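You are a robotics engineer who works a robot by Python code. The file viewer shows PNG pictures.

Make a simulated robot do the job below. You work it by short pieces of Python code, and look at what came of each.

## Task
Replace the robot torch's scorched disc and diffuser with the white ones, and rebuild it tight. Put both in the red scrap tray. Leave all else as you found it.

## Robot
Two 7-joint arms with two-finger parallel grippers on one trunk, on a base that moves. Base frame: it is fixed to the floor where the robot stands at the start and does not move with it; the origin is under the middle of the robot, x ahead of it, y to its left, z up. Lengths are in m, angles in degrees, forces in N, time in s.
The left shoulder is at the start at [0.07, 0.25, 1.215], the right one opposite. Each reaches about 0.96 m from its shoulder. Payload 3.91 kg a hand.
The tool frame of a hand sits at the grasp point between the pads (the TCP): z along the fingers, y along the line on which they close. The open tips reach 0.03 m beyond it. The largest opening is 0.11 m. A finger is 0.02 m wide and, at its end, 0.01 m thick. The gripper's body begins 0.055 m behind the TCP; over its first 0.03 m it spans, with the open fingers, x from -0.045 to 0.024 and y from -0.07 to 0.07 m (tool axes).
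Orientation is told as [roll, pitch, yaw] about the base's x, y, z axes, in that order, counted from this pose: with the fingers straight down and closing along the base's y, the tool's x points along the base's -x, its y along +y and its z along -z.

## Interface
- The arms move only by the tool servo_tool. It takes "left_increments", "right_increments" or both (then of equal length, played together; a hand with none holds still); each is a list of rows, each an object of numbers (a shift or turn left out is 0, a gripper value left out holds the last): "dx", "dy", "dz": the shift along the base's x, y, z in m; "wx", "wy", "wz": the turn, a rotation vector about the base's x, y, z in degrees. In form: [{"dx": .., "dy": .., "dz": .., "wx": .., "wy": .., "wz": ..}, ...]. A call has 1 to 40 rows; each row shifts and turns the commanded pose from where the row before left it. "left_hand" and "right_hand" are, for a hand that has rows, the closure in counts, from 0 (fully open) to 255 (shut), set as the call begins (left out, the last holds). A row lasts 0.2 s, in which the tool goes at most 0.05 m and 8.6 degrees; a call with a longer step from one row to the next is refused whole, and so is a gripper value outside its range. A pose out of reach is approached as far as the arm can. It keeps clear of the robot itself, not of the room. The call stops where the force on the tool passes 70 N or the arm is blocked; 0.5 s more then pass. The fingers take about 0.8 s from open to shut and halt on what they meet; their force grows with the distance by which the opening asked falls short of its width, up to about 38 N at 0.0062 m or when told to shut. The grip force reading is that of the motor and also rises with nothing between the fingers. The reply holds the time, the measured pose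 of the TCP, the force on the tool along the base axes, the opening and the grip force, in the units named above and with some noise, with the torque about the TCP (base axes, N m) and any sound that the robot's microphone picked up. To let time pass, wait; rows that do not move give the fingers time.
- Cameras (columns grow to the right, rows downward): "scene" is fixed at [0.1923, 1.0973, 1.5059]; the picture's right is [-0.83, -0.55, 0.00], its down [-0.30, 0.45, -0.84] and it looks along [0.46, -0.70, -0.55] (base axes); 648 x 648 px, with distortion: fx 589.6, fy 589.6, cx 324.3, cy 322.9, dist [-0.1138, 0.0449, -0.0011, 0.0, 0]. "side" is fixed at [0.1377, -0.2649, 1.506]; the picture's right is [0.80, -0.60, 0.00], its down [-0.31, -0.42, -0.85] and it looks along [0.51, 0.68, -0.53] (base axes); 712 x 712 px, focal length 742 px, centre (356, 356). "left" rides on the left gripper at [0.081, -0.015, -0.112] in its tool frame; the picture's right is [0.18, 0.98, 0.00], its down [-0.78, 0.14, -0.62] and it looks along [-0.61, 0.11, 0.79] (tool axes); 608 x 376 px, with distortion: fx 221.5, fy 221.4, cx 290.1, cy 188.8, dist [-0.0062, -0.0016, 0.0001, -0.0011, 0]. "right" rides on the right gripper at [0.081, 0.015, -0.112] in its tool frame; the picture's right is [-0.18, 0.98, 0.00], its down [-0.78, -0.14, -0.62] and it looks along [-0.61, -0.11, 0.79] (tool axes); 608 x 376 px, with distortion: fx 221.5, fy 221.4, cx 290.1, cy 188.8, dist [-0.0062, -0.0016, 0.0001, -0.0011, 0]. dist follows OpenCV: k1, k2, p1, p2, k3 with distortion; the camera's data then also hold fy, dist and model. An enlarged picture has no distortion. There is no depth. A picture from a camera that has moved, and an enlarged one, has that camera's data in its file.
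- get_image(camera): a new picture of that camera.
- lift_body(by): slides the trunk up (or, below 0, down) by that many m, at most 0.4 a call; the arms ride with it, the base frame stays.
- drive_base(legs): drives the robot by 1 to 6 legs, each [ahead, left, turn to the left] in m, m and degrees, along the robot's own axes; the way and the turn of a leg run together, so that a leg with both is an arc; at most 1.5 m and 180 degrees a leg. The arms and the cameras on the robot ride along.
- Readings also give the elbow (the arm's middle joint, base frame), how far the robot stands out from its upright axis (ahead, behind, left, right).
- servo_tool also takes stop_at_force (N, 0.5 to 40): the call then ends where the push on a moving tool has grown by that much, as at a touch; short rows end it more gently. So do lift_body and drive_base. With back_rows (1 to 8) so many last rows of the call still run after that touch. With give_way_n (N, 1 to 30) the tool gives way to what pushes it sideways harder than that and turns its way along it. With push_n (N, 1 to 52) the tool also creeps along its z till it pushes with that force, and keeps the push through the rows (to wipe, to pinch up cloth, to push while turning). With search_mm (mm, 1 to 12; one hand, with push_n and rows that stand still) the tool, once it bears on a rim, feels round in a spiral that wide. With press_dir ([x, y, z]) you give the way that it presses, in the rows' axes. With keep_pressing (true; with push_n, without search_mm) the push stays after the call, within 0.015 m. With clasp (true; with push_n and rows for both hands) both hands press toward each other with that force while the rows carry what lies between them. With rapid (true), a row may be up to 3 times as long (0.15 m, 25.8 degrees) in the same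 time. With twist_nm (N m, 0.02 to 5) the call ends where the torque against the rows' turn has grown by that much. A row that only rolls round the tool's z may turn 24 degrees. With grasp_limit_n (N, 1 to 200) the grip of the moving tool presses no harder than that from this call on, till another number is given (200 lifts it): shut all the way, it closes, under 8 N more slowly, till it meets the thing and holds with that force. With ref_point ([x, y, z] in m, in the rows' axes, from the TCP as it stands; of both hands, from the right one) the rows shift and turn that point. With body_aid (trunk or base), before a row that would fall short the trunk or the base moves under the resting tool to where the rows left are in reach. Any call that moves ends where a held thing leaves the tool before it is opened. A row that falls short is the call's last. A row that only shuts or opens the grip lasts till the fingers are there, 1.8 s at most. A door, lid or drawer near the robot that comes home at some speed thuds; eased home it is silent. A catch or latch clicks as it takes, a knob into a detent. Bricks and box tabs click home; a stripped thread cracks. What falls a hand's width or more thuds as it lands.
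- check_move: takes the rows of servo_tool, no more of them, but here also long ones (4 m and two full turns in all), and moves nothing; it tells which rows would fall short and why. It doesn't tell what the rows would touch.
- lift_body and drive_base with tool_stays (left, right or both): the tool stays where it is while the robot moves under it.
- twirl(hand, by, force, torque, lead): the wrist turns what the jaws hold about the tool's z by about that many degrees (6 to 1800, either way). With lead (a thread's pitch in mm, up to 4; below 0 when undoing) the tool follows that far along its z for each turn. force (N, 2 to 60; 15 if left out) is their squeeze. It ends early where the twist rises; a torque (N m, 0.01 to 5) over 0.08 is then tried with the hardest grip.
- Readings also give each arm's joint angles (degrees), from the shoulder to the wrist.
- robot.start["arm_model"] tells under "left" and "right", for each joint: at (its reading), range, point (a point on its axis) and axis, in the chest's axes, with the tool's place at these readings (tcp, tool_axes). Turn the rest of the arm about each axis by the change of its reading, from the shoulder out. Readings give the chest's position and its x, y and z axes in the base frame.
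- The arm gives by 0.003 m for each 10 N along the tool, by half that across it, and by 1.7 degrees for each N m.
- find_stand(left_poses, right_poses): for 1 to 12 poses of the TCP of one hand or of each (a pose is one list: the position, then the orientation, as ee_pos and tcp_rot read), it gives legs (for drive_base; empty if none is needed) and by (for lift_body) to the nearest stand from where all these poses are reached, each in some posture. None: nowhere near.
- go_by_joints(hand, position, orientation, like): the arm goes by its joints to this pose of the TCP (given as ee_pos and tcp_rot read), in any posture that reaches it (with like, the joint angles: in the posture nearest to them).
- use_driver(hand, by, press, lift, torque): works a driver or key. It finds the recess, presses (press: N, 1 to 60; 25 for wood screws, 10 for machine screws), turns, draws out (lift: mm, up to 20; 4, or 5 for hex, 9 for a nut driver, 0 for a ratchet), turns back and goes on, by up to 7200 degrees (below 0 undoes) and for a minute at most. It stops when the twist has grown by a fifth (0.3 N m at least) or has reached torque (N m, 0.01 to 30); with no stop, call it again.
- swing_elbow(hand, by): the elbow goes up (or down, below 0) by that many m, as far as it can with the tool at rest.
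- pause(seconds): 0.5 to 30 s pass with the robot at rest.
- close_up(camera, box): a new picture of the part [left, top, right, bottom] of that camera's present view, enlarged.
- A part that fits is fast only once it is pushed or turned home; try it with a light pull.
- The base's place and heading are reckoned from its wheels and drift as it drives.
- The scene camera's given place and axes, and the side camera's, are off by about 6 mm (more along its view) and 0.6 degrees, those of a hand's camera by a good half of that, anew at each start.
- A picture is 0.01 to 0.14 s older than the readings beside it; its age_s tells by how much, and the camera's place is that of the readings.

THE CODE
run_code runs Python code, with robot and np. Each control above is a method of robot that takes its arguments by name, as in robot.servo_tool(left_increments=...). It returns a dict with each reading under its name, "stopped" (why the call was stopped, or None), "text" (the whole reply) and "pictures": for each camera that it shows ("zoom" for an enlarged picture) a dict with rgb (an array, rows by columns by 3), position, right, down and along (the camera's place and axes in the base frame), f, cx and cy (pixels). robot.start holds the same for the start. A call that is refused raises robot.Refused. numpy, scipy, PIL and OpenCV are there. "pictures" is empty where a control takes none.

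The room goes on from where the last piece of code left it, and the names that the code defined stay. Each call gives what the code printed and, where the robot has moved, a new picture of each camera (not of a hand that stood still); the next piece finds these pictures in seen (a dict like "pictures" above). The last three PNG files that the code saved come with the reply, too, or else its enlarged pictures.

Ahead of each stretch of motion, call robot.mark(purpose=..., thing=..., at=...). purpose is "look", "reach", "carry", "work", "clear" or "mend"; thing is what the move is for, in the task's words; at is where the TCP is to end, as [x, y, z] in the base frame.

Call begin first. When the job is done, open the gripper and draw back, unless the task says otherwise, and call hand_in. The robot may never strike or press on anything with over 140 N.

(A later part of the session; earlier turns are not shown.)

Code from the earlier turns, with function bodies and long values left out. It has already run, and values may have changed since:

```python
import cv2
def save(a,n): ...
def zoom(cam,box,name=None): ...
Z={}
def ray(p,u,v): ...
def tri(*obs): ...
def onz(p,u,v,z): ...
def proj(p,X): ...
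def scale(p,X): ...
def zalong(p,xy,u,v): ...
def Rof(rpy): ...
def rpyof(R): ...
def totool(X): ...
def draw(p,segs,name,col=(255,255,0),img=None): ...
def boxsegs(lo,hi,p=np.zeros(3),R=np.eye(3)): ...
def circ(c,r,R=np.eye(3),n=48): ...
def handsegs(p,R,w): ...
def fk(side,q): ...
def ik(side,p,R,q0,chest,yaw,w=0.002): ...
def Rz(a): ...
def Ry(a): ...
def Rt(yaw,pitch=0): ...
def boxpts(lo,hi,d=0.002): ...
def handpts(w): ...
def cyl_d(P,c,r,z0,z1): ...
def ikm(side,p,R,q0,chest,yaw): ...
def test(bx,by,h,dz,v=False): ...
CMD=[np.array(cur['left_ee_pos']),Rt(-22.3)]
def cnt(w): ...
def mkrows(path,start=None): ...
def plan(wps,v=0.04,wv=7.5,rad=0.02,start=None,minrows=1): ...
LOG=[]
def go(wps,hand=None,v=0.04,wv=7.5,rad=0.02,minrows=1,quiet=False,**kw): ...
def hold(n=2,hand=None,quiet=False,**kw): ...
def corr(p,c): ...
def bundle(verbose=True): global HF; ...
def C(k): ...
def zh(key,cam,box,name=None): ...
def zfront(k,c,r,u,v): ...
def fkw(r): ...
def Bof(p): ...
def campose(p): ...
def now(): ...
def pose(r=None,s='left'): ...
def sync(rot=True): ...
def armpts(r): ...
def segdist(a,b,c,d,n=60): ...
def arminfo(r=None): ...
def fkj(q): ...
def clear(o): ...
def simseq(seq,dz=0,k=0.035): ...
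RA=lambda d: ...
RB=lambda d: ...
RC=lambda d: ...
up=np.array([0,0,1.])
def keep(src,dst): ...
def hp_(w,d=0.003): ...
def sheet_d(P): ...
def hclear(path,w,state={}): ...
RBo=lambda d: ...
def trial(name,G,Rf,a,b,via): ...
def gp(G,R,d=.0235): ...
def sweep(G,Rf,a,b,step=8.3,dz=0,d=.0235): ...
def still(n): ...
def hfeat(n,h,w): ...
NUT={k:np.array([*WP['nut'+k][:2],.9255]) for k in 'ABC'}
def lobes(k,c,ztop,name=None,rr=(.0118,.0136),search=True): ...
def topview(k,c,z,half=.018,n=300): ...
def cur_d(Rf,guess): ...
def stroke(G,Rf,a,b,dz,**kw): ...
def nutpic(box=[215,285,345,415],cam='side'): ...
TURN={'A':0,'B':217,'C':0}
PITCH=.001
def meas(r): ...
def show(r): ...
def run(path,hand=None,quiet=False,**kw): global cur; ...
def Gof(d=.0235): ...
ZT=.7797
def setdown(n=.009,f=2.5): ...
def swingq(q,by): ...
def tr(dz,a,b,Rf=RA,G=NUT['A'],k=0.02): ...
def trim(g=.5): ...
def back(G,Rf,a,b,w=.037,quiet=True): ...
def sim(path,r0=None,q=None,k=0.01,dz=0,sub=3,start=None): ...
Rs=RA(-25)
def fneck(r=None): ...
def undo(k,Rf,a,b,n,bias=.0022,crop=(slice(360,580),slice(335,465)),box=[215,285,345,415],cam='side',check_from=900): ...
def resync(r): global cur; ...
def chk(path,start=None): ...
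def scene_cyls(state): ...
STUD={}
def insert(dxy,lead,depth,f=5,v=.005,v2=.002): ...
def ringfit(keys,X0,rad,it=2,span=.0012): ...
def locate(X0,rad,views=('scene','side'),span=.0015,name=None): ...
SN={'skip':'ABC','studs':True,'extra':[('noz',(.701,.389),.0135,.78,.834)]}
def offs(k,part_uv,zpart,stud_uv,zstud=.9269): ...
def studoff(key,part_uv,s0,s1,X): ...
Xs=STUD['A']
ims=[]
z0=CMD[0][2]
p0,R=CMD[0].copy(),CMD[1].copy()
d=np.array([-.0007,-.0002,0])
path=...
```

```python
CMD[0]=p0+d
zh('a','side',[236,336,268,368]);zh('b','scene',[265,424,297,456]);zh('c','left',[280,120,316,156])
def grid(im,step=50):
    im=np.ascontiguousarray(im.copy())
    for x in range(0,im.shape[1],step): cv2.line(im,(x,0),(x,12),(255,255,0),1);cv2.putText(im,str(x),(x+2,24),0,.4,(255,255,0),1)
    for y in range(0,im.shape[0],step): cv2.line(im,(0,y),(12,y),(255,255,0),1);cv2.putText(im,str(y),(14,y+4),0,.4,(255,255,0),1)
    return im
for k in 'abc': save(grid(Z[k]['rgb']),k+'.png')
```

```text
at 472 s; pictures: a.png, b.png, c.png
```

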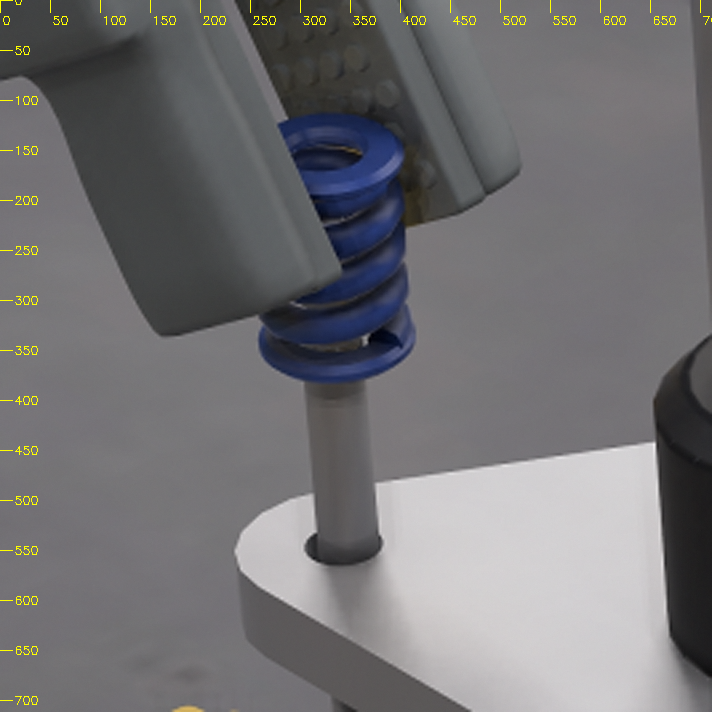

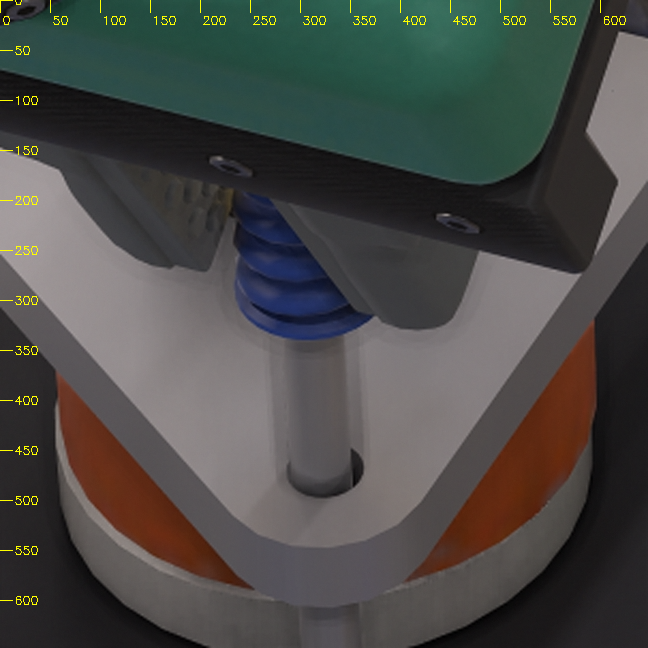

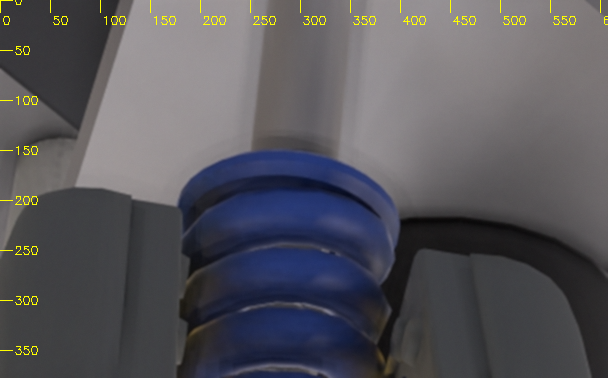

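```python
p0,R=CMD[0].copy(),CMD[1].copy();d=np.array([-.0003,.0009,0])
path=[(p0+d*.5+up*.0008,R),(p0+d+up*.0008,R)]+[(p0+d-up*z,R) for z in [.001,.003,.007,.012,.016,.018,.020,.022,.024,.026]]
r=run(path,stop_at_force=6)
CMD[0][:2]=(p0+d)[:2]
print(z0-CMD[0][2],Gof())
zh('a','side',[225,325,285,385]);zh('c','left',[270,125,326,181])
save(Z['a']['rgb'],'a.png');save(Z['c']['rgb'],'c.png')
```

```text
t 473.8 pos [0.5895 0.6234 0.9487] rpy [ -0.2 -30.3 -75.9] err [ 1.3  0.3 -0. ] [-0.3  0.1  0.1] F [-0.8, -0.5, -1.2] T [0.02, -0.02, 0.0] w 0.0137 g 17.9
    ["stopped in row 5 (left hand): the force on the tool changed by as much as was asked; the commanded pose now lies on the row's line, as far along as the tool got"]
0.019114999999999993 [0.5911 0.6117 0.9284]
at 474 s; pictures: scene, side, a.png, c.png
```

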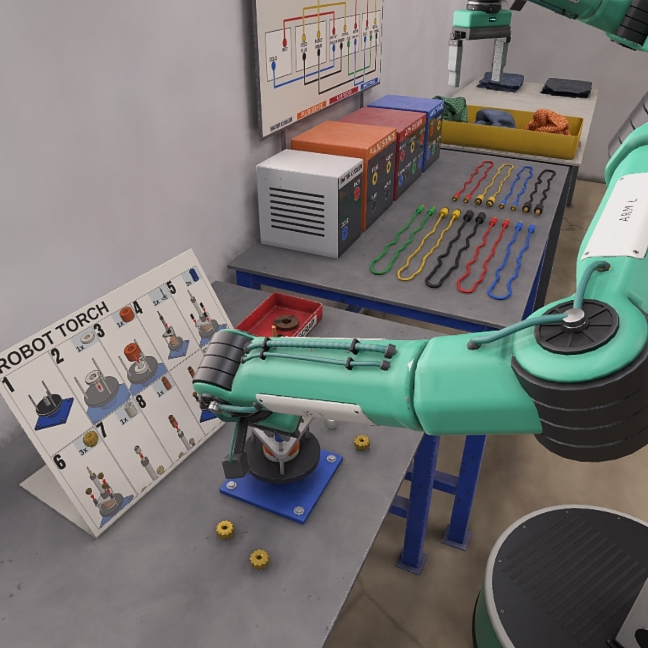

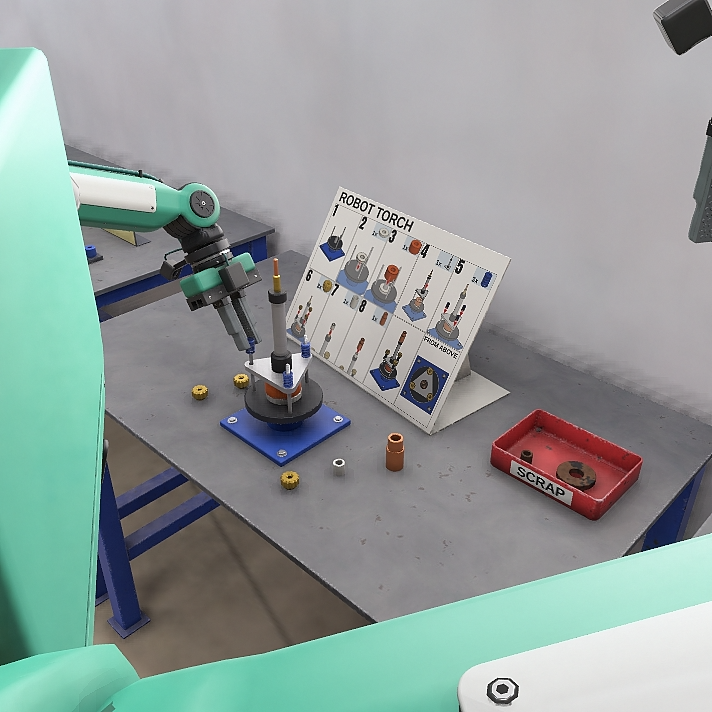

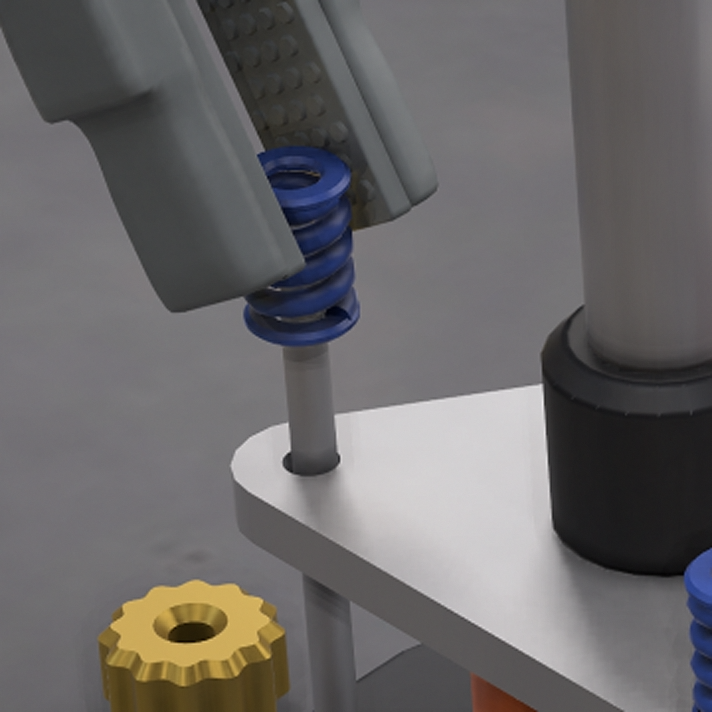

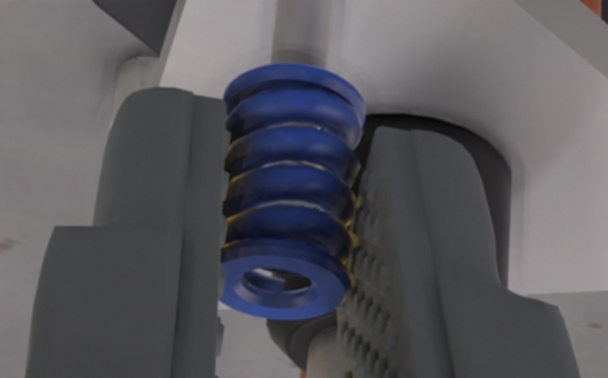

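```python
p0=CMD[0].copy()
r=robot.servo_tool(left_increments=[{'dx':0}]*2,push_n=8,search_mm=1.5,press_dir=[0,0,-1]);cur=r
print(r['text'][:1500])
p,R=meas(r);print(p-p0)
zh('a','side',[225,325,285,385]);zh('c','left',[270,125,326,181])
save(Z['a']['rgb'],'a.png');save(Z['c']['rgb'],'c.png')
```

```text
t: 478.6
left_ee_pos: [0.5902, 0.6245, 0.9269]
left_tcp_rot: [0.0, -30.7, -76.1]
left_contact_force: [-0.7, -0.2, 3.5]
left_mean force: [-0.06, 0.54, 4.02]
left_ft_torque: [0.0, -0.02, -0.01]
left_gripper_width: 0.0137
left_finger_force: 18.1
left_joint angles: [118.5, 118.3, -138.0, 87.8, 110.3, -63.8, -90.4]
left_elbow: [0.2241, 0.6963, 1.2383]
right_ee_pos: [0.617, -0.072, 1.3243]
right_tcp_rot: [-0.1, 0.1, -22.2]
right_contact_force: [0.5, 0.3, 0.7]
right_mean force: [0.05, 0.07, -0.05]
right_ft_torque: [0.0, -0.03, 0.01]
right_gripper_width: 0.1099
right_finger_force: 0.0
right_joint angles: [100.3, 9.1, -76.6, 81.6, -81.8, 106.2, -105.1]
right_elbow: [0.3809, -0.3435, 1.4094]
left joints allow a turn about the tool's z of: [80.0, -280.0]
the left tool went since the first touch: [0.0011, 0.0005, -0.0227]
trunk travel left (down, up): [-0.77, 0.17]
robot x, y, heading: [0.0658, 0.1048, -22.3]
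stands out: [0.624, 0.29, 0.824, 0.365]
chest position: [0.0708, 0.1063, 1.3339]
chest axes: [[0.9255, -0.3788, -0.0025], [0.3788, 0.9255, -0.0021], [0.0031, 0.0009, 1.0]]
stopped in row 2 (left hand): it sank and bears again, or is held from two sides; the commanded pose is now the measured one
[ 0.0014  0.001  -0.0222]
at 479 s; pictures: scene, left, side, a.png, c.png
```

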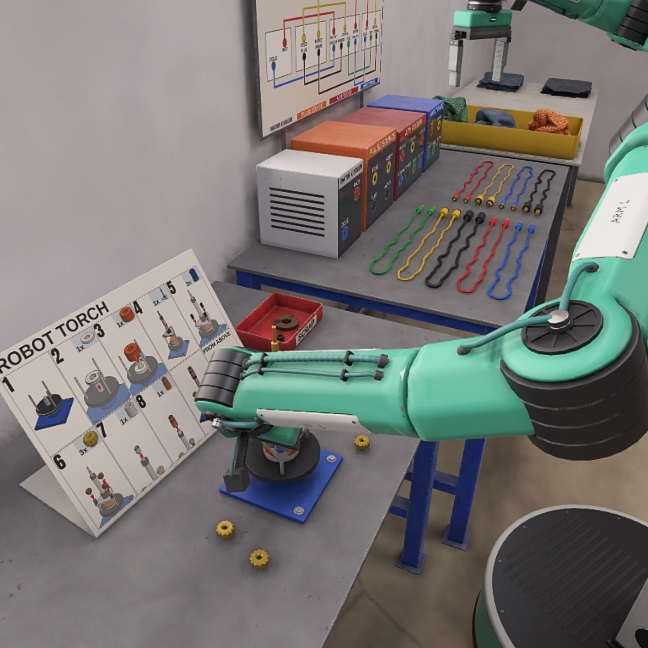

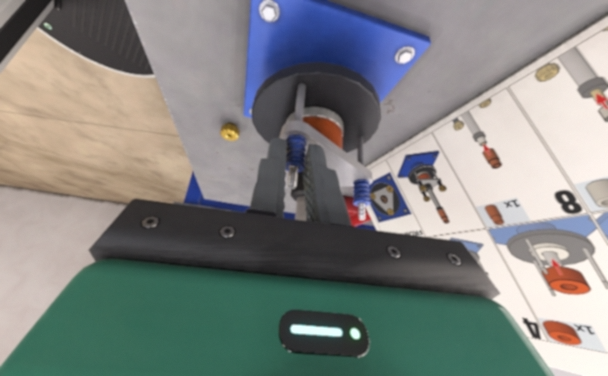

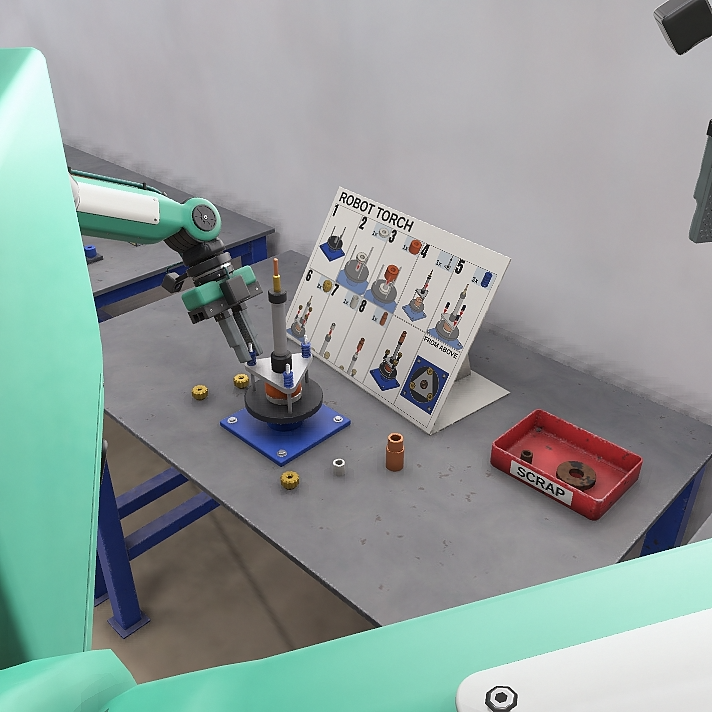

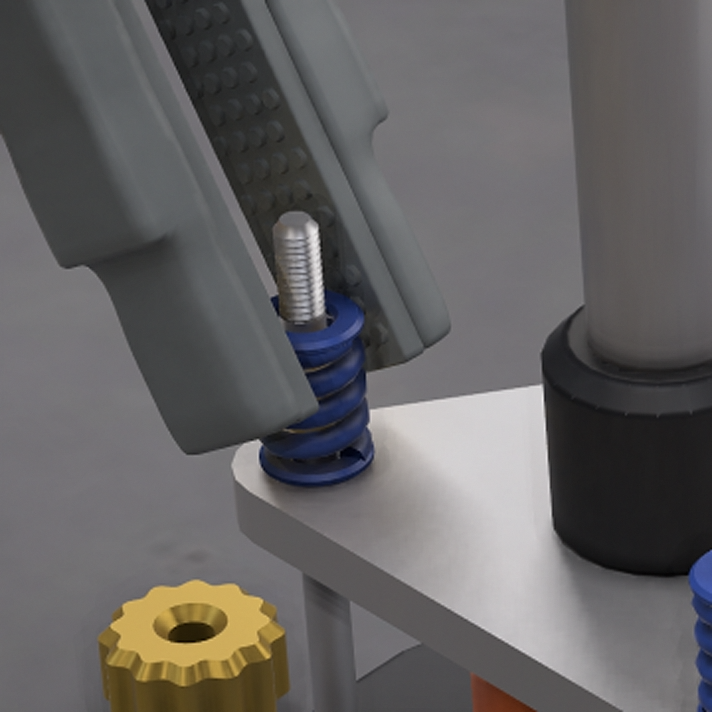

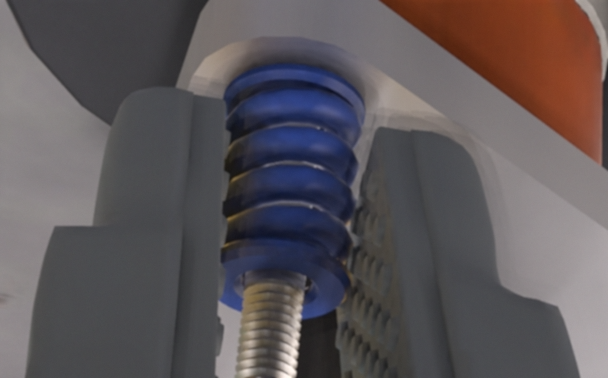

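```python
resync(r)
XN={};ims=[]
for k,xy in dict(A=(.5499,.7255),C=(.6239,.7138),B=(.5503,.4455)).items():
    X=locate(np.array([*xy,.7985]),[.0046],span=.002);XN[k]=X
    print(k,X,lobes('Lscene',X,X[2],search=False),lobes('Lside',X,X[2],search=False))
    row=[]
    for kk in ('Lscene','Lside'):
        im=draw(C(kk),[circ(X,.0046),circ(X,.0122)],None);u,v=proj(C(kk),X)[0]
        row.append(cv2.resize(cv2.getRectSubPix(im,(170,170),(float(u),float(v+15))),(340,340),interpolation=cv2.INTER_CUBIC))
    ims.append(np.vstack(row))
save(np.hstack(ims),'a.png')
print(TURN,PITCH)
for i,(p,R,r) in enumerate(LOG):
    if 28<i<92: 
        G=p+R@[0,0,.0235];print(i,r['t'],np.round(G,4),np.round(rpyof(R)),np.round(r['left_joint angles']),r['left_gripper_width'],r['left_contact_force'],r['left_ft_torque'])
```

```text
[ 24.  82. -52. 102.  72. -95.  -7.] 0.0254 [1.1, -3.5, -0.7] [-0.14, -0.12, 0.05]
34 112.3 [0.606  0.5265 0.9357] [  0.  30. -51.] [ 24.  82. -52. 102.  72. -95.  -7.] 0.0254 [-1.1, -3.1, -0.1] [0.03, -0.08, 0.02]
35 116.4 [0.606  0.5265 0.9284] [   0.   30. -171.] [ 10. 105. -67. 123.  13. -34. -69.] 0.0366 [0.0, -0.1, -0.1] [-0.01, -0.01, 0.02]
36 120.6 [0.606  0.5265 0.931 ] [  0.  30. -51.] [ 23.  82. -51. 103.  72. -95.  -7.] 0.024 [1.4, -0.3, -1.0] [-0.06, -0.06, 0.02]
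37 123.0 [0.55   0.445  0.7972] [  0.  30. -51.] [ 18.  66. -56. 100.  60. -91.   4.] 0.024 [-1.0, -0.1, -0.6] [-0.03, 0.01, -0.02]
38 124.4 [0.55   0.445  0.7929] [  0.  30. -51.] [ 19.  66. -58.  99.  60. -90.   4.] 0.024 [-0.3, -0.2, 0.3] [0.01, 0.0, -0.02]
39 127.1 [0.606  0.5265 0.9045] [  0.  30. -51.] [ 22.  80. -51. 100.  70. -93.  -8.] 0.034 [-0.6, 0.2, -0.3] [0.02, 0.0, -0.03]
40 129.0 [0.606  0.5265 0.9045] [  0.  30. -51.] [ 22.  80. -52. 100.  69. -93.  -7.] 0.0134 [0.1, -1.4, 0.0] [-0.04, 0.0, -0.02]
41 130.7 [0.606  0.5265 0.9465] [  0.  30. -51.] [ 23.  83. -50. 104.  73. -96.  -7.] 0.0134 [-0.4, -0.3, 0.7] [0.02, 0.01, -0.02]
42 132.8 [0.56   0.385  0.7982] [  0.  30. -51.] [ 23.  60. -58.  99.  59. -97.   8.] 0.0134 [0.9, 0.0, -0.7] [0.0, -0.03, -0.02]
43 134.0 [0.56  0.385 0.794] [  0.  30. -51.] [ 22.  59. -58.  98.  58. -96.   8.] 0.0134 [0.5, -0.2, -0.5] [-0.03, 0.0, -0.01]
44 138.1 [0.5922 0.6121 0.9555] [   0.  -30. -113.] [  40.  100.  -83.   83.  137.  -66. -130.] 0.0351 [0.0, 0.0, 0.2] [0.02, -0.02, -0.02]
45 139.4 [0.5922 0.6121 0.9255] [   0.  -30. -118.] [  39.   97.  -84.   80.  136.  -66. -135.] 0.0351 [0.1, -0.7, 0.6] [0.01, 0.0, 0.02]
46 143.3 [0.5922 0.6121 0.9257] [ -0. -30. -38.] [  52.  110. -105.  103.  148.  -16.  -77.] 0.0241 [3.2, -2.8, 3.2] [-0.03, -0.07, -0.03]
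47 146.9 [0.5922 0.6121 0.9257] [   0.  -30. -118.] [  66.   97. -106.   81.  130.  -68. -132.] 0.0374 [-0.4, -0.5, -0.3] [0.01, -0.03, 0.01]
48 149.9 [0.5922 0.6121 0.9263] [ -0. -30. -38.] [  54.  111. -106.  103.  144.  -17.  -74.] 0.0247 [2.4, 0.2, -2.7] [0.02, -0.06, 0.0]
49 153.3 [0.5922 0.6121 0.9259] [   0.  -30. -118.] [  66.   97. -106.   80.  131.  -69. -132.] 0.037 [-0.1, 0.4, -0.5] [-0.01, 0.0, -0.03]
50 156.3 [0.5922 0.6121 0.9265] [ -0. -30. -38.] [  54.  111. -107.  103.  144.  -17.  -74.] 0.0259 [-1.1, -0.5, -0.3] [0.01, -0.01, -0.07]
51 159.4 [0.5922 0.6121 0.9261] [   0.  -30. -118.] [  66.   98. -106.   81.  130.  -69. -132.] 0.0368 [1.1, -0.4, 0.3] [-0.02, 0.02, 0.03]
52 162.7 [0.5922 0.6121 0.9267] [ -0. -30. -38.] [  56.  111. -107.  103.  142.  -17.  -72.] 0.0255 [1.4, -3.6, 0.2] [0.02, -0.05, -0.01]
53 165.7 [0.5922 0.6121 0.9263] [   0.  -30. -118.] [  68.   98. -108.   80.  130.  -69. -132.] 0.0364 [-0.1, 0.0, -0.9] [0.02, 0.0, 0.02]
54 168.8 [0.5922 0.6121 0.927 ] [ -0. -30. -38.] [  56.  111. -107.  103.  141.  -18.  -71.] 0.0244 [1.5, -1.7, -0.8] [0.0, -0.05, -0.03]
55 171.8 [0.5922 0.6121 0.9266] [   0.  -30. -118.] [  68.   98. -108.   81.  130.  -69. -132.] 0.0372 [0.6, -0.1, -0.3] [-0.01, 0.0, -0.02]
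56 174.8 [0.5922 0.6121 0.9272] [ -0. -30. -38.] [  56.  112. -107.  103.  140.  -18.  -70.] 0.0241 [-1.2, -0.2, 0.1] [0.16, -0.16, -0.02]
57 177.9 [0.5922 0.6121 0.9268] [   0.  -30. -118.] [  69.   98. -108.   81.  130.  -70. -132.] 0.0375 [0.1, 0.0, 0.2] [-0.01, 0.0, 0.01]
58 180.9 [0.5922 0.6121 0.9274] [ -0. -30. -38.] [  56.  112. -107.  104.  140.  -18.  -70.] 0.0254 [-2.5, -0.4, -0.6] [0.19, 0.06, -0.06]
59 184.0 [0.5922 0.6121 0.927 ] [   0.  -30. -118.] [  69.   98. -108.   81.  130.  -69. -131.] 0.0373 [1.0, -0.1, 0.5] [-0.02, -0.03, 0.01]
60 187.1 [0.5922 0.6121 0.9276] [ -0. -30. -38.] [  58.  112. -109.  103.  138.  -18.  -69.] 0.026 [2.7, -1.1, 2.0] [-0.02, -0.09, 0.05]
61 190.3 [0.5922 0.6121 0.9272] [   0.  -30. -118.] [  72.   98. -110.   81.  129.  -69. -131.] 0.0369 [0.5, -0.2, 0.1] [0.05, 0.0, -0.03]
62 193.6 [0.5922 0.6121 0.9278] [ -0. -30. -38.] [  61.  112. -111.  103.  136.  -18.  -67.] 0.0255 [1.5, -3.6, -2.4] [0.08, -0.09, -0.04]
63 196.6 [0.5922 0.6121 0.9274] [   0.  -30. -118.] [  74.   98. -113.   81.  129.  -69. -131.] 0.0368 [0.2, 0.4, 0.3] [-0.01, 0.02, 0.0]
64 199.7 [0.5922 0.6121 0.9281] [ -0. -30. -38.] [  60.  112. -109.  103.  137.  -19.  -67.] 0.0241 [2.2, -0.2, 2.0] [0.05, -0.02, 0.03]
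65 202.7 [0.5922 0.6121 0.9277] [   0.  -30. -118.] [  73.   98. -111.   81.  128.  -70. -131.] 0.0371 [-0.6, -0.2, 0.4] [0.0, 0.0, 0.02]
66 205.7 [0.5922 0.6121 0.9283] [ -0. -30. -38.] [  60.  112. -109.  103.  134.  -19.  -66.] 0.0245 [-1.9, 0.5, 0.9] [0.0, 0.0, 0.03]
67 208.8 [0.5922 0.6121 0.9279] [   0.  -30. -118.] [  74.   98. -112.   81.  128.  -70. -131.] 0.0373 [0.4, -0.2, -0.3] [0.0, 0.0, -0.05]
68 211.8 [0.5922 0.6121 0.9285] [ -0. -30. -38.] [  62.  112. -111.  103.  134.  -20.  -65.] 0.0256 [1.5, -2.5, -0.1] [0.16, -0.14, -0.03]
69 214.9 [0.5922 0.6121 0.9281] [   0.  -30. -118.] [  76.   98. -114.   81.  128.  -70. -131.] 0.0373 [-0.5, 0.4, -0.4] [0.03, 0.01, 0.0]
70 218.1 [0.5922 0.6121 0.9305] [ -0. -30. -38.] [  62.  112. -110.  103.  133.  -20.  -64.] 0.0259 [-2.4, -0.8, -2.6] [0.07, -0.04, -0.02]
71 221.0 [0.5922 0.6121 0.9283] [   0.  -30. -118.] [  76.   98. -114.   81.  128.  -70. -131.] 0.0367 [-0.2, -0.5, -0.2] [0.01, 0.03, 0.01]
72 224.2 [0.5922 0.6121 0.9308] [ -0. -30. -38.] [  63.  112. -111.  103.  131.  -20.  -63.] 0.0255 [0.8, -0.3, -0.6] [-0.02, 0.0, 0.01]
73 226.9 [0.55   0.725  0.7982] [ -0. -30. -38.] [ 125.  130. -146.   74.  109.  -47.  -78.] 0.0255 [-0.2, 1.5, -0.7] [-0.02, 0.0, -0.02]
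74 228.2 [0.55   0.725  0.7938] [ -0. -30. -38.] [ 128.  132. -145.   73.  105.  -49.  -77.] 0.0255 [-1.4, -0.4, 1.4] [-0.05, -0.01, 0.02]
75 231.8 [0.5922 0.6121 0.9045] [  0. -30. -76.] [ 118.  118. -138.   88.  109.  -64.  -89.] 0.0337 [-0.6, -0.3, 0.6] [-0.06, 0.01, 0.02]
76 233.7 [0.5922 0.6121 0.9045] [  0. -30. -76.] [ 118.  118. -138.   89.  109.  -64.  -89.] 0.0136 [0.8, 0.4, -0.1] [0.04, 0.0, -0.01]
77 235.0 [0.5922 0.6121 0.9465] [  0. -30. -76.] [ 114.  119. -129.   92.  109.  -68.  -86.] 0.0136 [0.7, 0.5, -0.9] [-0.01, 0.01, 0.01]
78 237.1 [0.495  0.685  0.7992] [  0. -30. -76.] [ 126.  130. -145.   75.  105.  -67. -108.] 0.0136 [0.3, 0.5, -1.1] [0.03, 0.02, 0.01]
79 238.5 [0.495  0.685  0.7944] [  0. -30. -76.] [ 127.  130. -146.   74.  105.  -67. -109.] 0.0136 [-0.7, -0.3, 1.2] [0.0, 0.0, 0.02]
80 242.2 [0.6733 0.5812 0.9535] [  0.  30. -46.] [  92.   80. -122.   88.   83.  -89.  -15.] 0.0368 [-0.2, 0.9, 0.5] [-0.02, 0.0, -0.03]
81 243.6 [0.6733 0.5812 0.9255] [  0.  30. -46.] [  88.   78. -123.   85.   84.  -84.  -15.] 0.0368 [0.0, 0.5, 0.0] [0.02, 0.0, -0.03]
82 248.5 [0.6733 0.5812 0.9258] [ 0. 30. 79.] [  74.   91. -110.   74.  135.  -64.   63.] 0.0255 [0.8, -3.9, 0.7] [-0.13, -0.15, -0.03]
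83 253.2 [0.6733 0.5812 0.9258] [  0.  30. -46.] [  82.   79. -115.   85.   83.  -86.  -15.] 0.0375 [-0.1, -0.4, 0.1] [-0.04, 0.02, 0.0]
84 257.4 [0.6733 0.5812 0.9265] [ 0. 30. 79.] [  69.   91. -106.   75.  136.  -64.   64.] 0.0255 [-2.0, -2.4, 1.1] [-0.07, -0.16, -0.04]
85 261.6 [0.6733 0.5812 0.9261] [  0.  30. -46.] [  78.   79. -111.   85.   82.  -87.  -15.] 0.0372 [0.4, 0.3, -0.3] [0.0, 0.0, -0.02]
86 265.7 [0.6733 0.5812 0.9269] [ 0. 30. 79.] [  67.   91. -105.   75.  136.  -64.   63.] 0.0257 [-0.3, -1.6, -0.5] [0.05, -0.04, 0.02]
87 270.3 [0.6733 0.5812 0.9265] [  0.  30. -46.] [  79.   79. -112.   85.   82.  -86.  -15.] 0.0364 [0.0, 0.2, -0.6] [-0.02, 0.01, 0.0]
88 274.3 [0.6733 0.5812 0.9272] [ 0. 30. 79.] [  66.   91. -104.   74.  135.  -64.   63.] 0.0244 [0.7, -2.9, -0.7] [0.08, -0.05, 0.0]
89 278.5 [0.6733 0.5812 0.9268] [  0.  30. -46.] [  78.   79. -110.   85.   82.  -87.  -15.] 0.0373 [0.0, 0.2, 0.5] [-0.02, 0.03, 0.0]
90 283.1 [0.6733 0.5812 0.9276] [ 0. 30. 79.] [  67.   91. -104.   75.  135.  -64.   63.] 0.0244 [5.8, 0.0, 0.2] [0.02, -0.04, 0.03]
91 288.4 [0.6733 0.5812 0.9272] [  0.  30. -46.] [  73.   80. -104.   85.   80.  -88.  -15.] 0.0374 [0.4, 0.8, 0.0] [0.0, -0.01, 0.03]
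at 479 s; pictures: a.png
```

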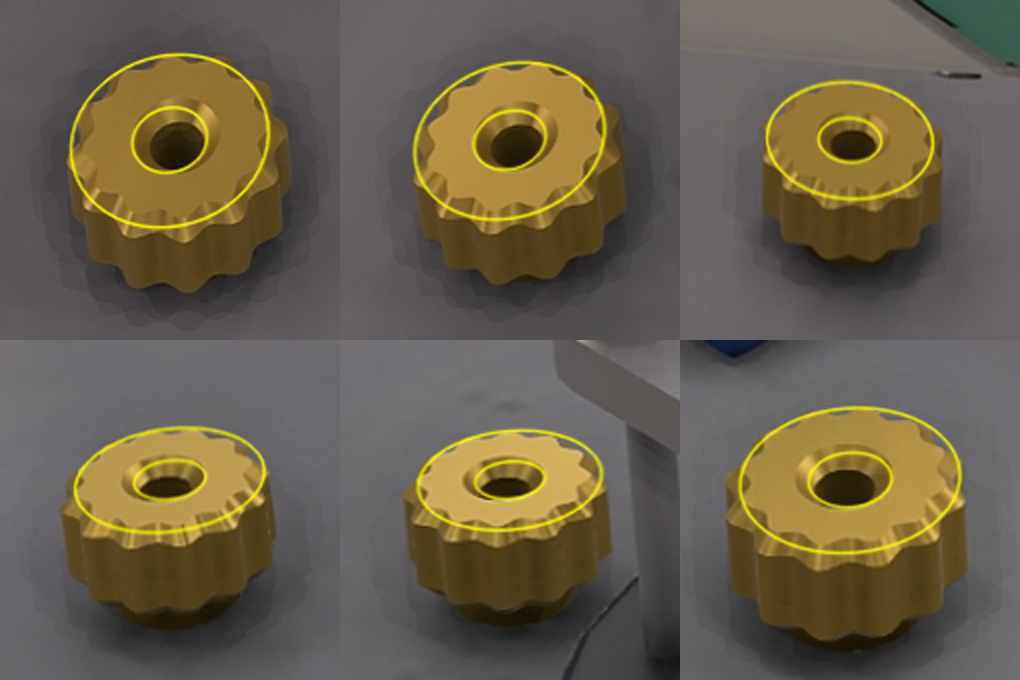

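```python
ims=[]
for k,xy in dict(A=(.5499,.7255),C=(.6239,.7138),B=(.5503,.4455)).items():
    X=locate(np.array([*xy,.7985]),[.0054],span=.0015);XN[k]=X
    print(k,X)
    row=[]
    for kk in ('Lscene','Lside'):
        im=draw(C(kk),[circ(X,.0054),circ(X,.0122)],None);u,v=proj(C(kk),X)[0]
        row.append(cv2.resize(cv2.getRectSubPix(im,(170,170),(float(u),float(v+15))),(340,340),interpolation=cv2.INTER_CUBIC))
    ims.append(np.vstack(row))
save(np.hstack(ims),'a.png')
GA=np.array([XN['A'][0],XN['A'][1],ZT+.0140]);G0=Gof()
wps=[gp(G0+[-.006,.022,.028],Rs),gp([.56,.70,.90],RA(0)),gp(GA+up*.04,RA(13)),gp(GA,RA(13))]
path=plan(wps,v=.035,wv=6.5,rad=.02);print(len(path),hclear(path,.038,SN));chk(path)
```

```text
A [0.5495 0.7258 0.7989]
C [0.6234 0.7144 0.7988]
B [0.5505 0.4452 0.7989]
10 (0.0159, 'fing', 'studA', 0.0)
every row is in reach
at 479 s; pictures: scene, side, a.png
```

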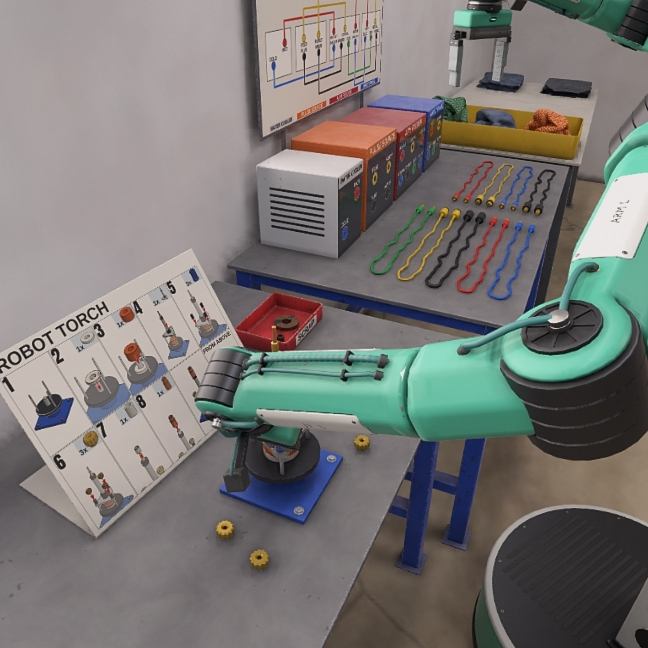

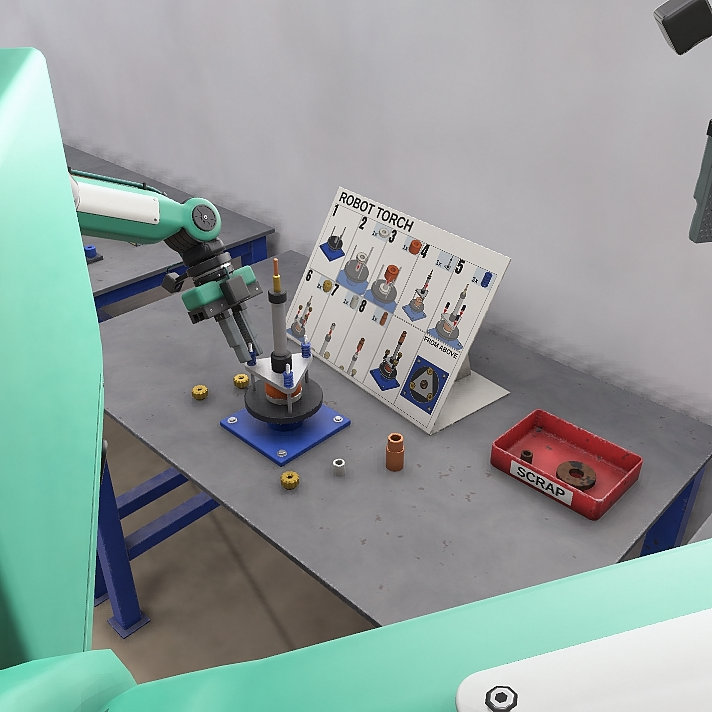

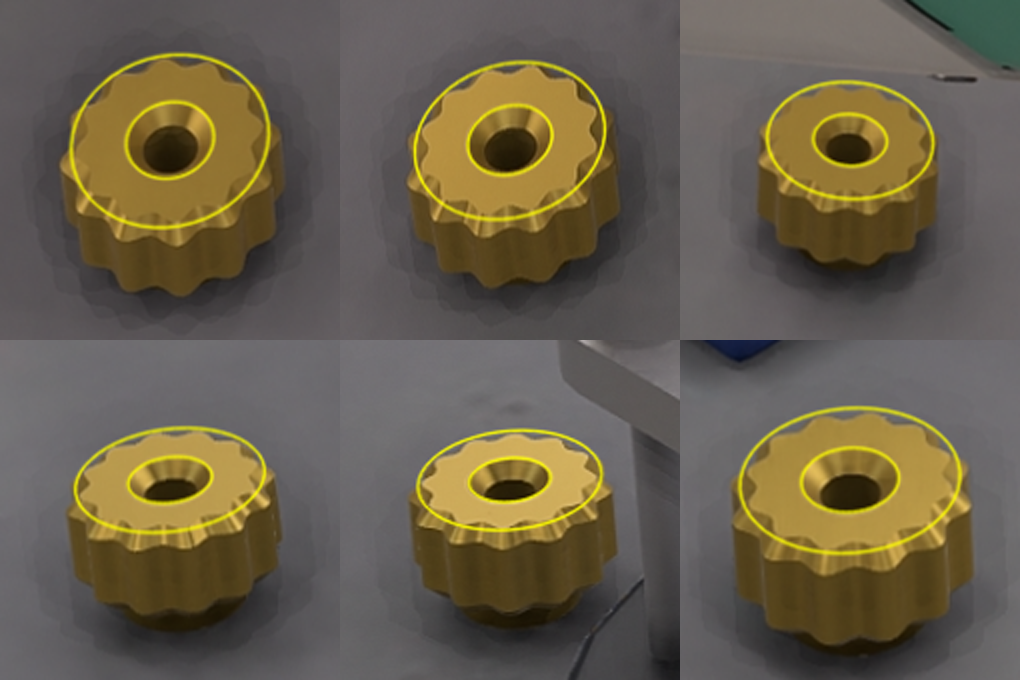

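```python
robot.mark(purpose='clear',thing='front-left spring',at=list(wps[0][0]))
hold(2,hand=cnt(.039),quiet=True,grasp_limit_n=200);print(cur['left_gripper_width'])
robot.mark(purpose='reach',thing='front-left nut',at=list(gp(GA,RA(13))[0]))
path=plan(wps,v=.035,wv=6.5,rad=.02)
r=run(path);arminfo()
zh('a','side',[165,355,235,425]);zh('c','left',[240,110,360,210])
save(Z['a']['rgb'],'a.png');save(Z['c']['rgb'],'c.png')
```

```text
0.0387
t 481.9 pos [0.5406 0.7335 0.8127] rpy [ -0.2 -30.1 -37.7] err [ 0.4  0.5 -1.4] [-0.2  0.   0.2] F [0.7, -0.2, 0.8] T [0.02, 0.01, -0.01] w 0.0387 g 0.0
q [128.3, 131.1, -145.5, 72.5, 105.9, -48.9, -77.4] elbow [0.1693, 0.6637, 1.1628] chest z 1.3344 forearm-neck 0.273
at 482 s; pictures: scene, left, side, a.png, c.png
```

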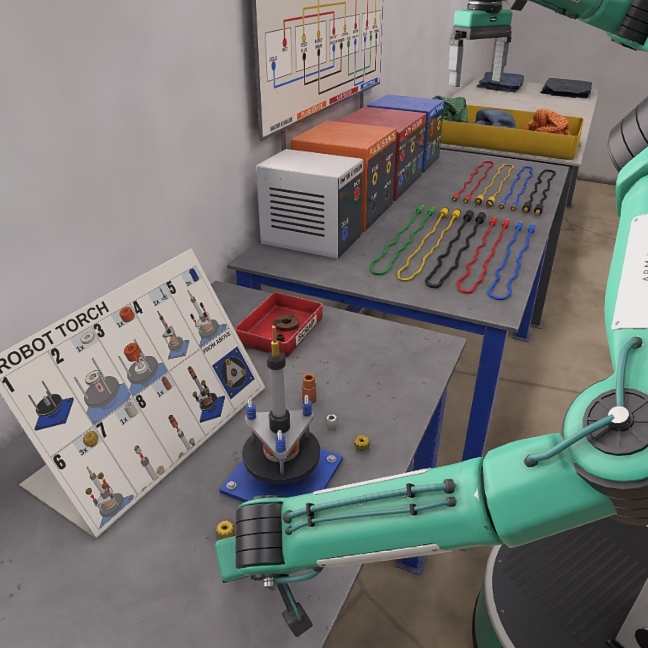

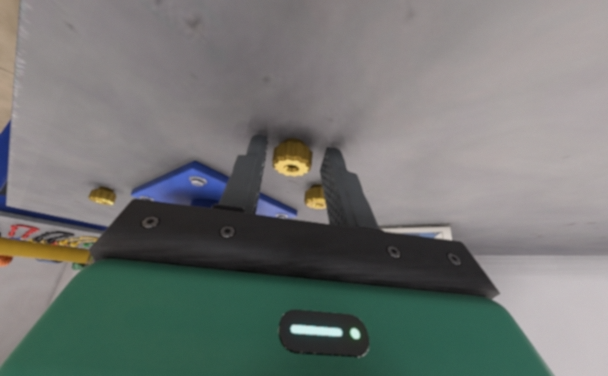

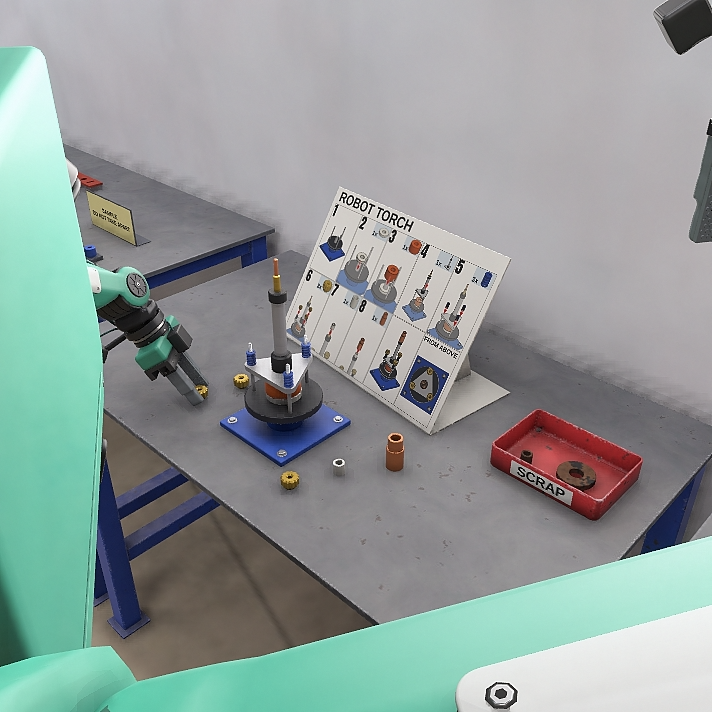

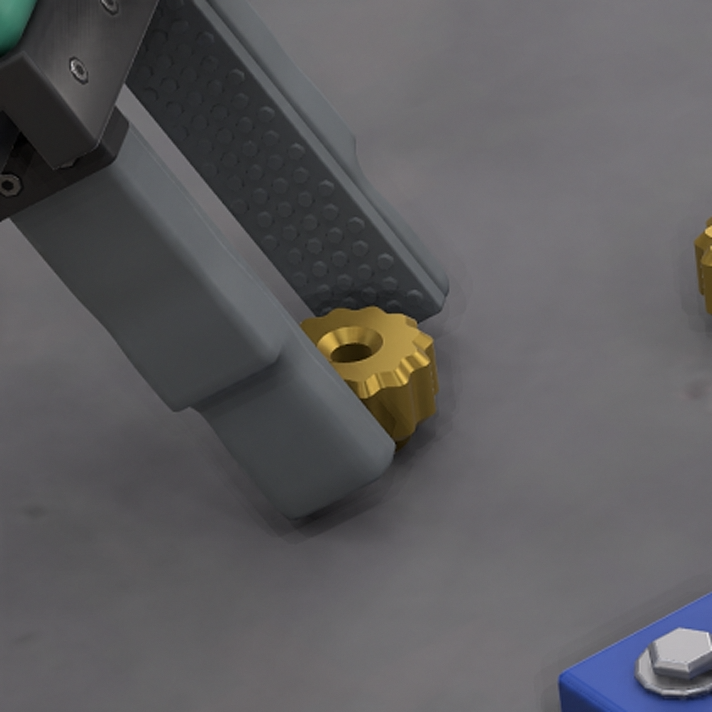

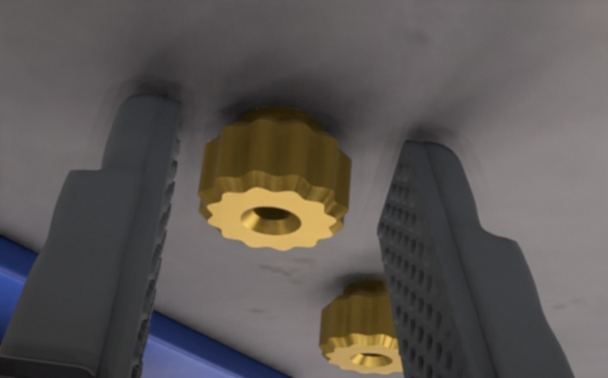

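```python
GH=np.array([*STUD['A'][:2],.9269+.0135+.005])
for b in (13,30,45,60):
    p1=plan([gp(GA+up*.08+[.003,-.012,0],RA(13+(b-13)*.3)),gp([.575,.66,.955],RA(13+(b-13)*.8)),gp(GH+up*.010,RA(b)),gp(GH,RA(b))],v=.035,rad=.025)
    G=NUT['A']+up*.003
    s1=sweep(G,RA,b,-67);s2=sweep(G,RA,-67,b)
    o=sim(p1+[gp(G,RA(b))]+s1+s2+s1+s2,k=0.01)
    Q=np.array([q for q,_,_ in o]);print(b,hclear(p1+s1,.037,SN),clear(o),'max dq',np.abs(np.diff(Q,axis=0)).max(0).round(),'J6 max',Q[:,5].max().round())
    try: chk(p1+[gp(G,RA(b))]+s1)
    except Exception as e: print(e)
```

```text
13 (0.0061, 'body', 'ring', 18.0) ((np.float64(0.079), 'fore', 'neck', 39), 'margin 3', 'err 0.1', 'end q', array([  95,  119, -127,  103,  104,  -35,  -46]), array([0.19, 0.71, 1.31])) max dq [ 4.  3.  5.  5.  5.  6. 12.] J6 max -35.0
every row is in reach
30 (0.0061, 'body', 'ring', 20.0) ((np.float64(0.079), 'fore', 'neck', 45), 'margin 3', 'err 0.1', 'end q', array([  77,  115, -120,  108,   88,  -19,  -10]), array([0.22, 0.71, 1.36])) max dq [ 6.  3.  5.  6. 13.  6. 21.] J6 max -19.0
every row is in reach
45 (0.0061, 'body', 'ring', 22.0) ((np.float64(0.079), 'fore', 'neck', 51), 'margin 3', 'err 0.1', 'end q', array([  76,  115, -120,  112,   54,  -21,   36]), array([0.22, 0.71, 1.36])) max dq [11.  3.  6.  7. 27.  8. 33.] J6 max -13.0
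every row is in reach
60 (0.0061, 'body', 'ring', 24.0) ((np.float64(0.079), 'fore', 'neck', 57), 'margin 3', 'err 0.1', 'end q', array([  85,  116, -125,  116,   40,  -33,   60]), array([0.22, 0.71, 1.34])) max dq [14.  3.  8.  7. 35.  9. 42.] J6 max -10.0
every row is in reach
at 482 s; pictures: scene, side
```

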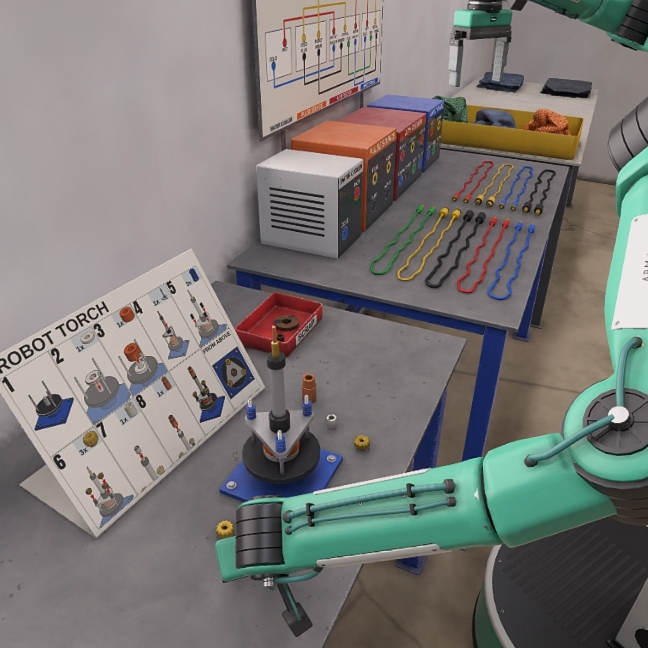

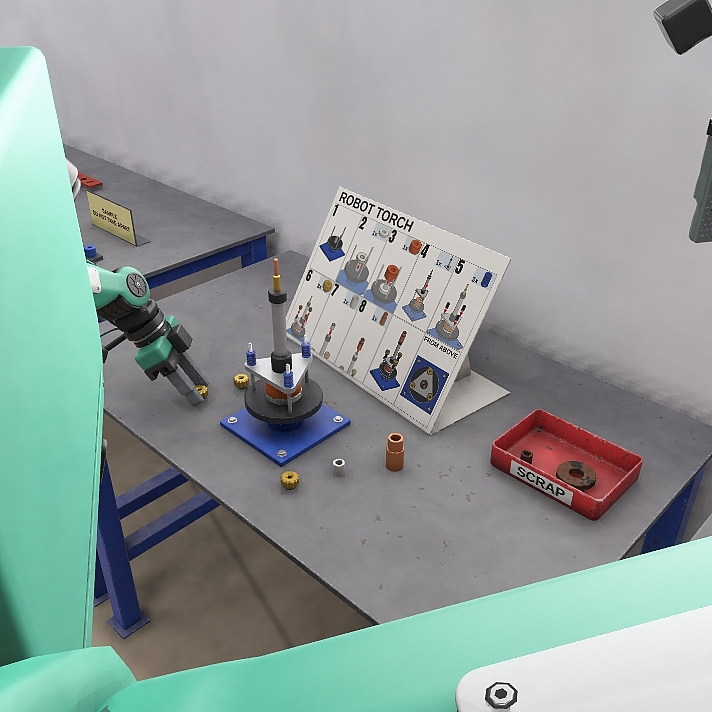

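```python
r=hold(3,hand=255)
if r['left_finger_force']<30: r=hold(2)
assert r['left_finger_force']>30 and .022<r['left_gripper_width']<.028
b=23
robot.mark(purpose='carry',thing='front-left nut',at=list(gp(NUT['A']+up*.003,RA(b))[0]))
path=plan([gp(GA+up*.08+[.003,-.012,0],RA(16)),gp([.575,.66,.955],RA(21)),gp(GH+up*.012,RA(b)),gp(GH,RA(b))],v=.035,rad=.025)
r=run(path);arminfo()
zh('a','side',[228,318,273,363]);zh('b','scene',[255,405,305,455]);zh('c','left',[262,120,326,184])
for k in 'abc': save(grid(Z[k]['rgb']),k+'.png')
```

```text
t 482.8 pos [0.5402 0.7335 0.8129] rpy [  0.3 -30.3 -38. ] err [-0.   0.4 -1.2] [ 0.1 -0.4  0.2] F [-0.5, -0.5, -0.3] T [-0.03, 0.01, -0.04] w 0.0255 g 37.9
t 485.0 pos [0.5819 0.6201 0.9651] rpy [ -0.2 -30.3 -28. ] err [ 0.1  2.5 -0.7] [-0.3 -0.2 -0.1] F [-0.4, 0.1, -0.2] T [-0.02, 0.0, 0.04] w 0.0255 g 38.7
q [103.2, 126.2, -126.2, 107.3, 88.9, -40.4, -28.0] elbow [0.1521, 0.6993, 1.2726] chest z 1.3341 forearm-neck 0.171
at 485 s; pictures: scene, left, side, a.png, b.png, c.png
```

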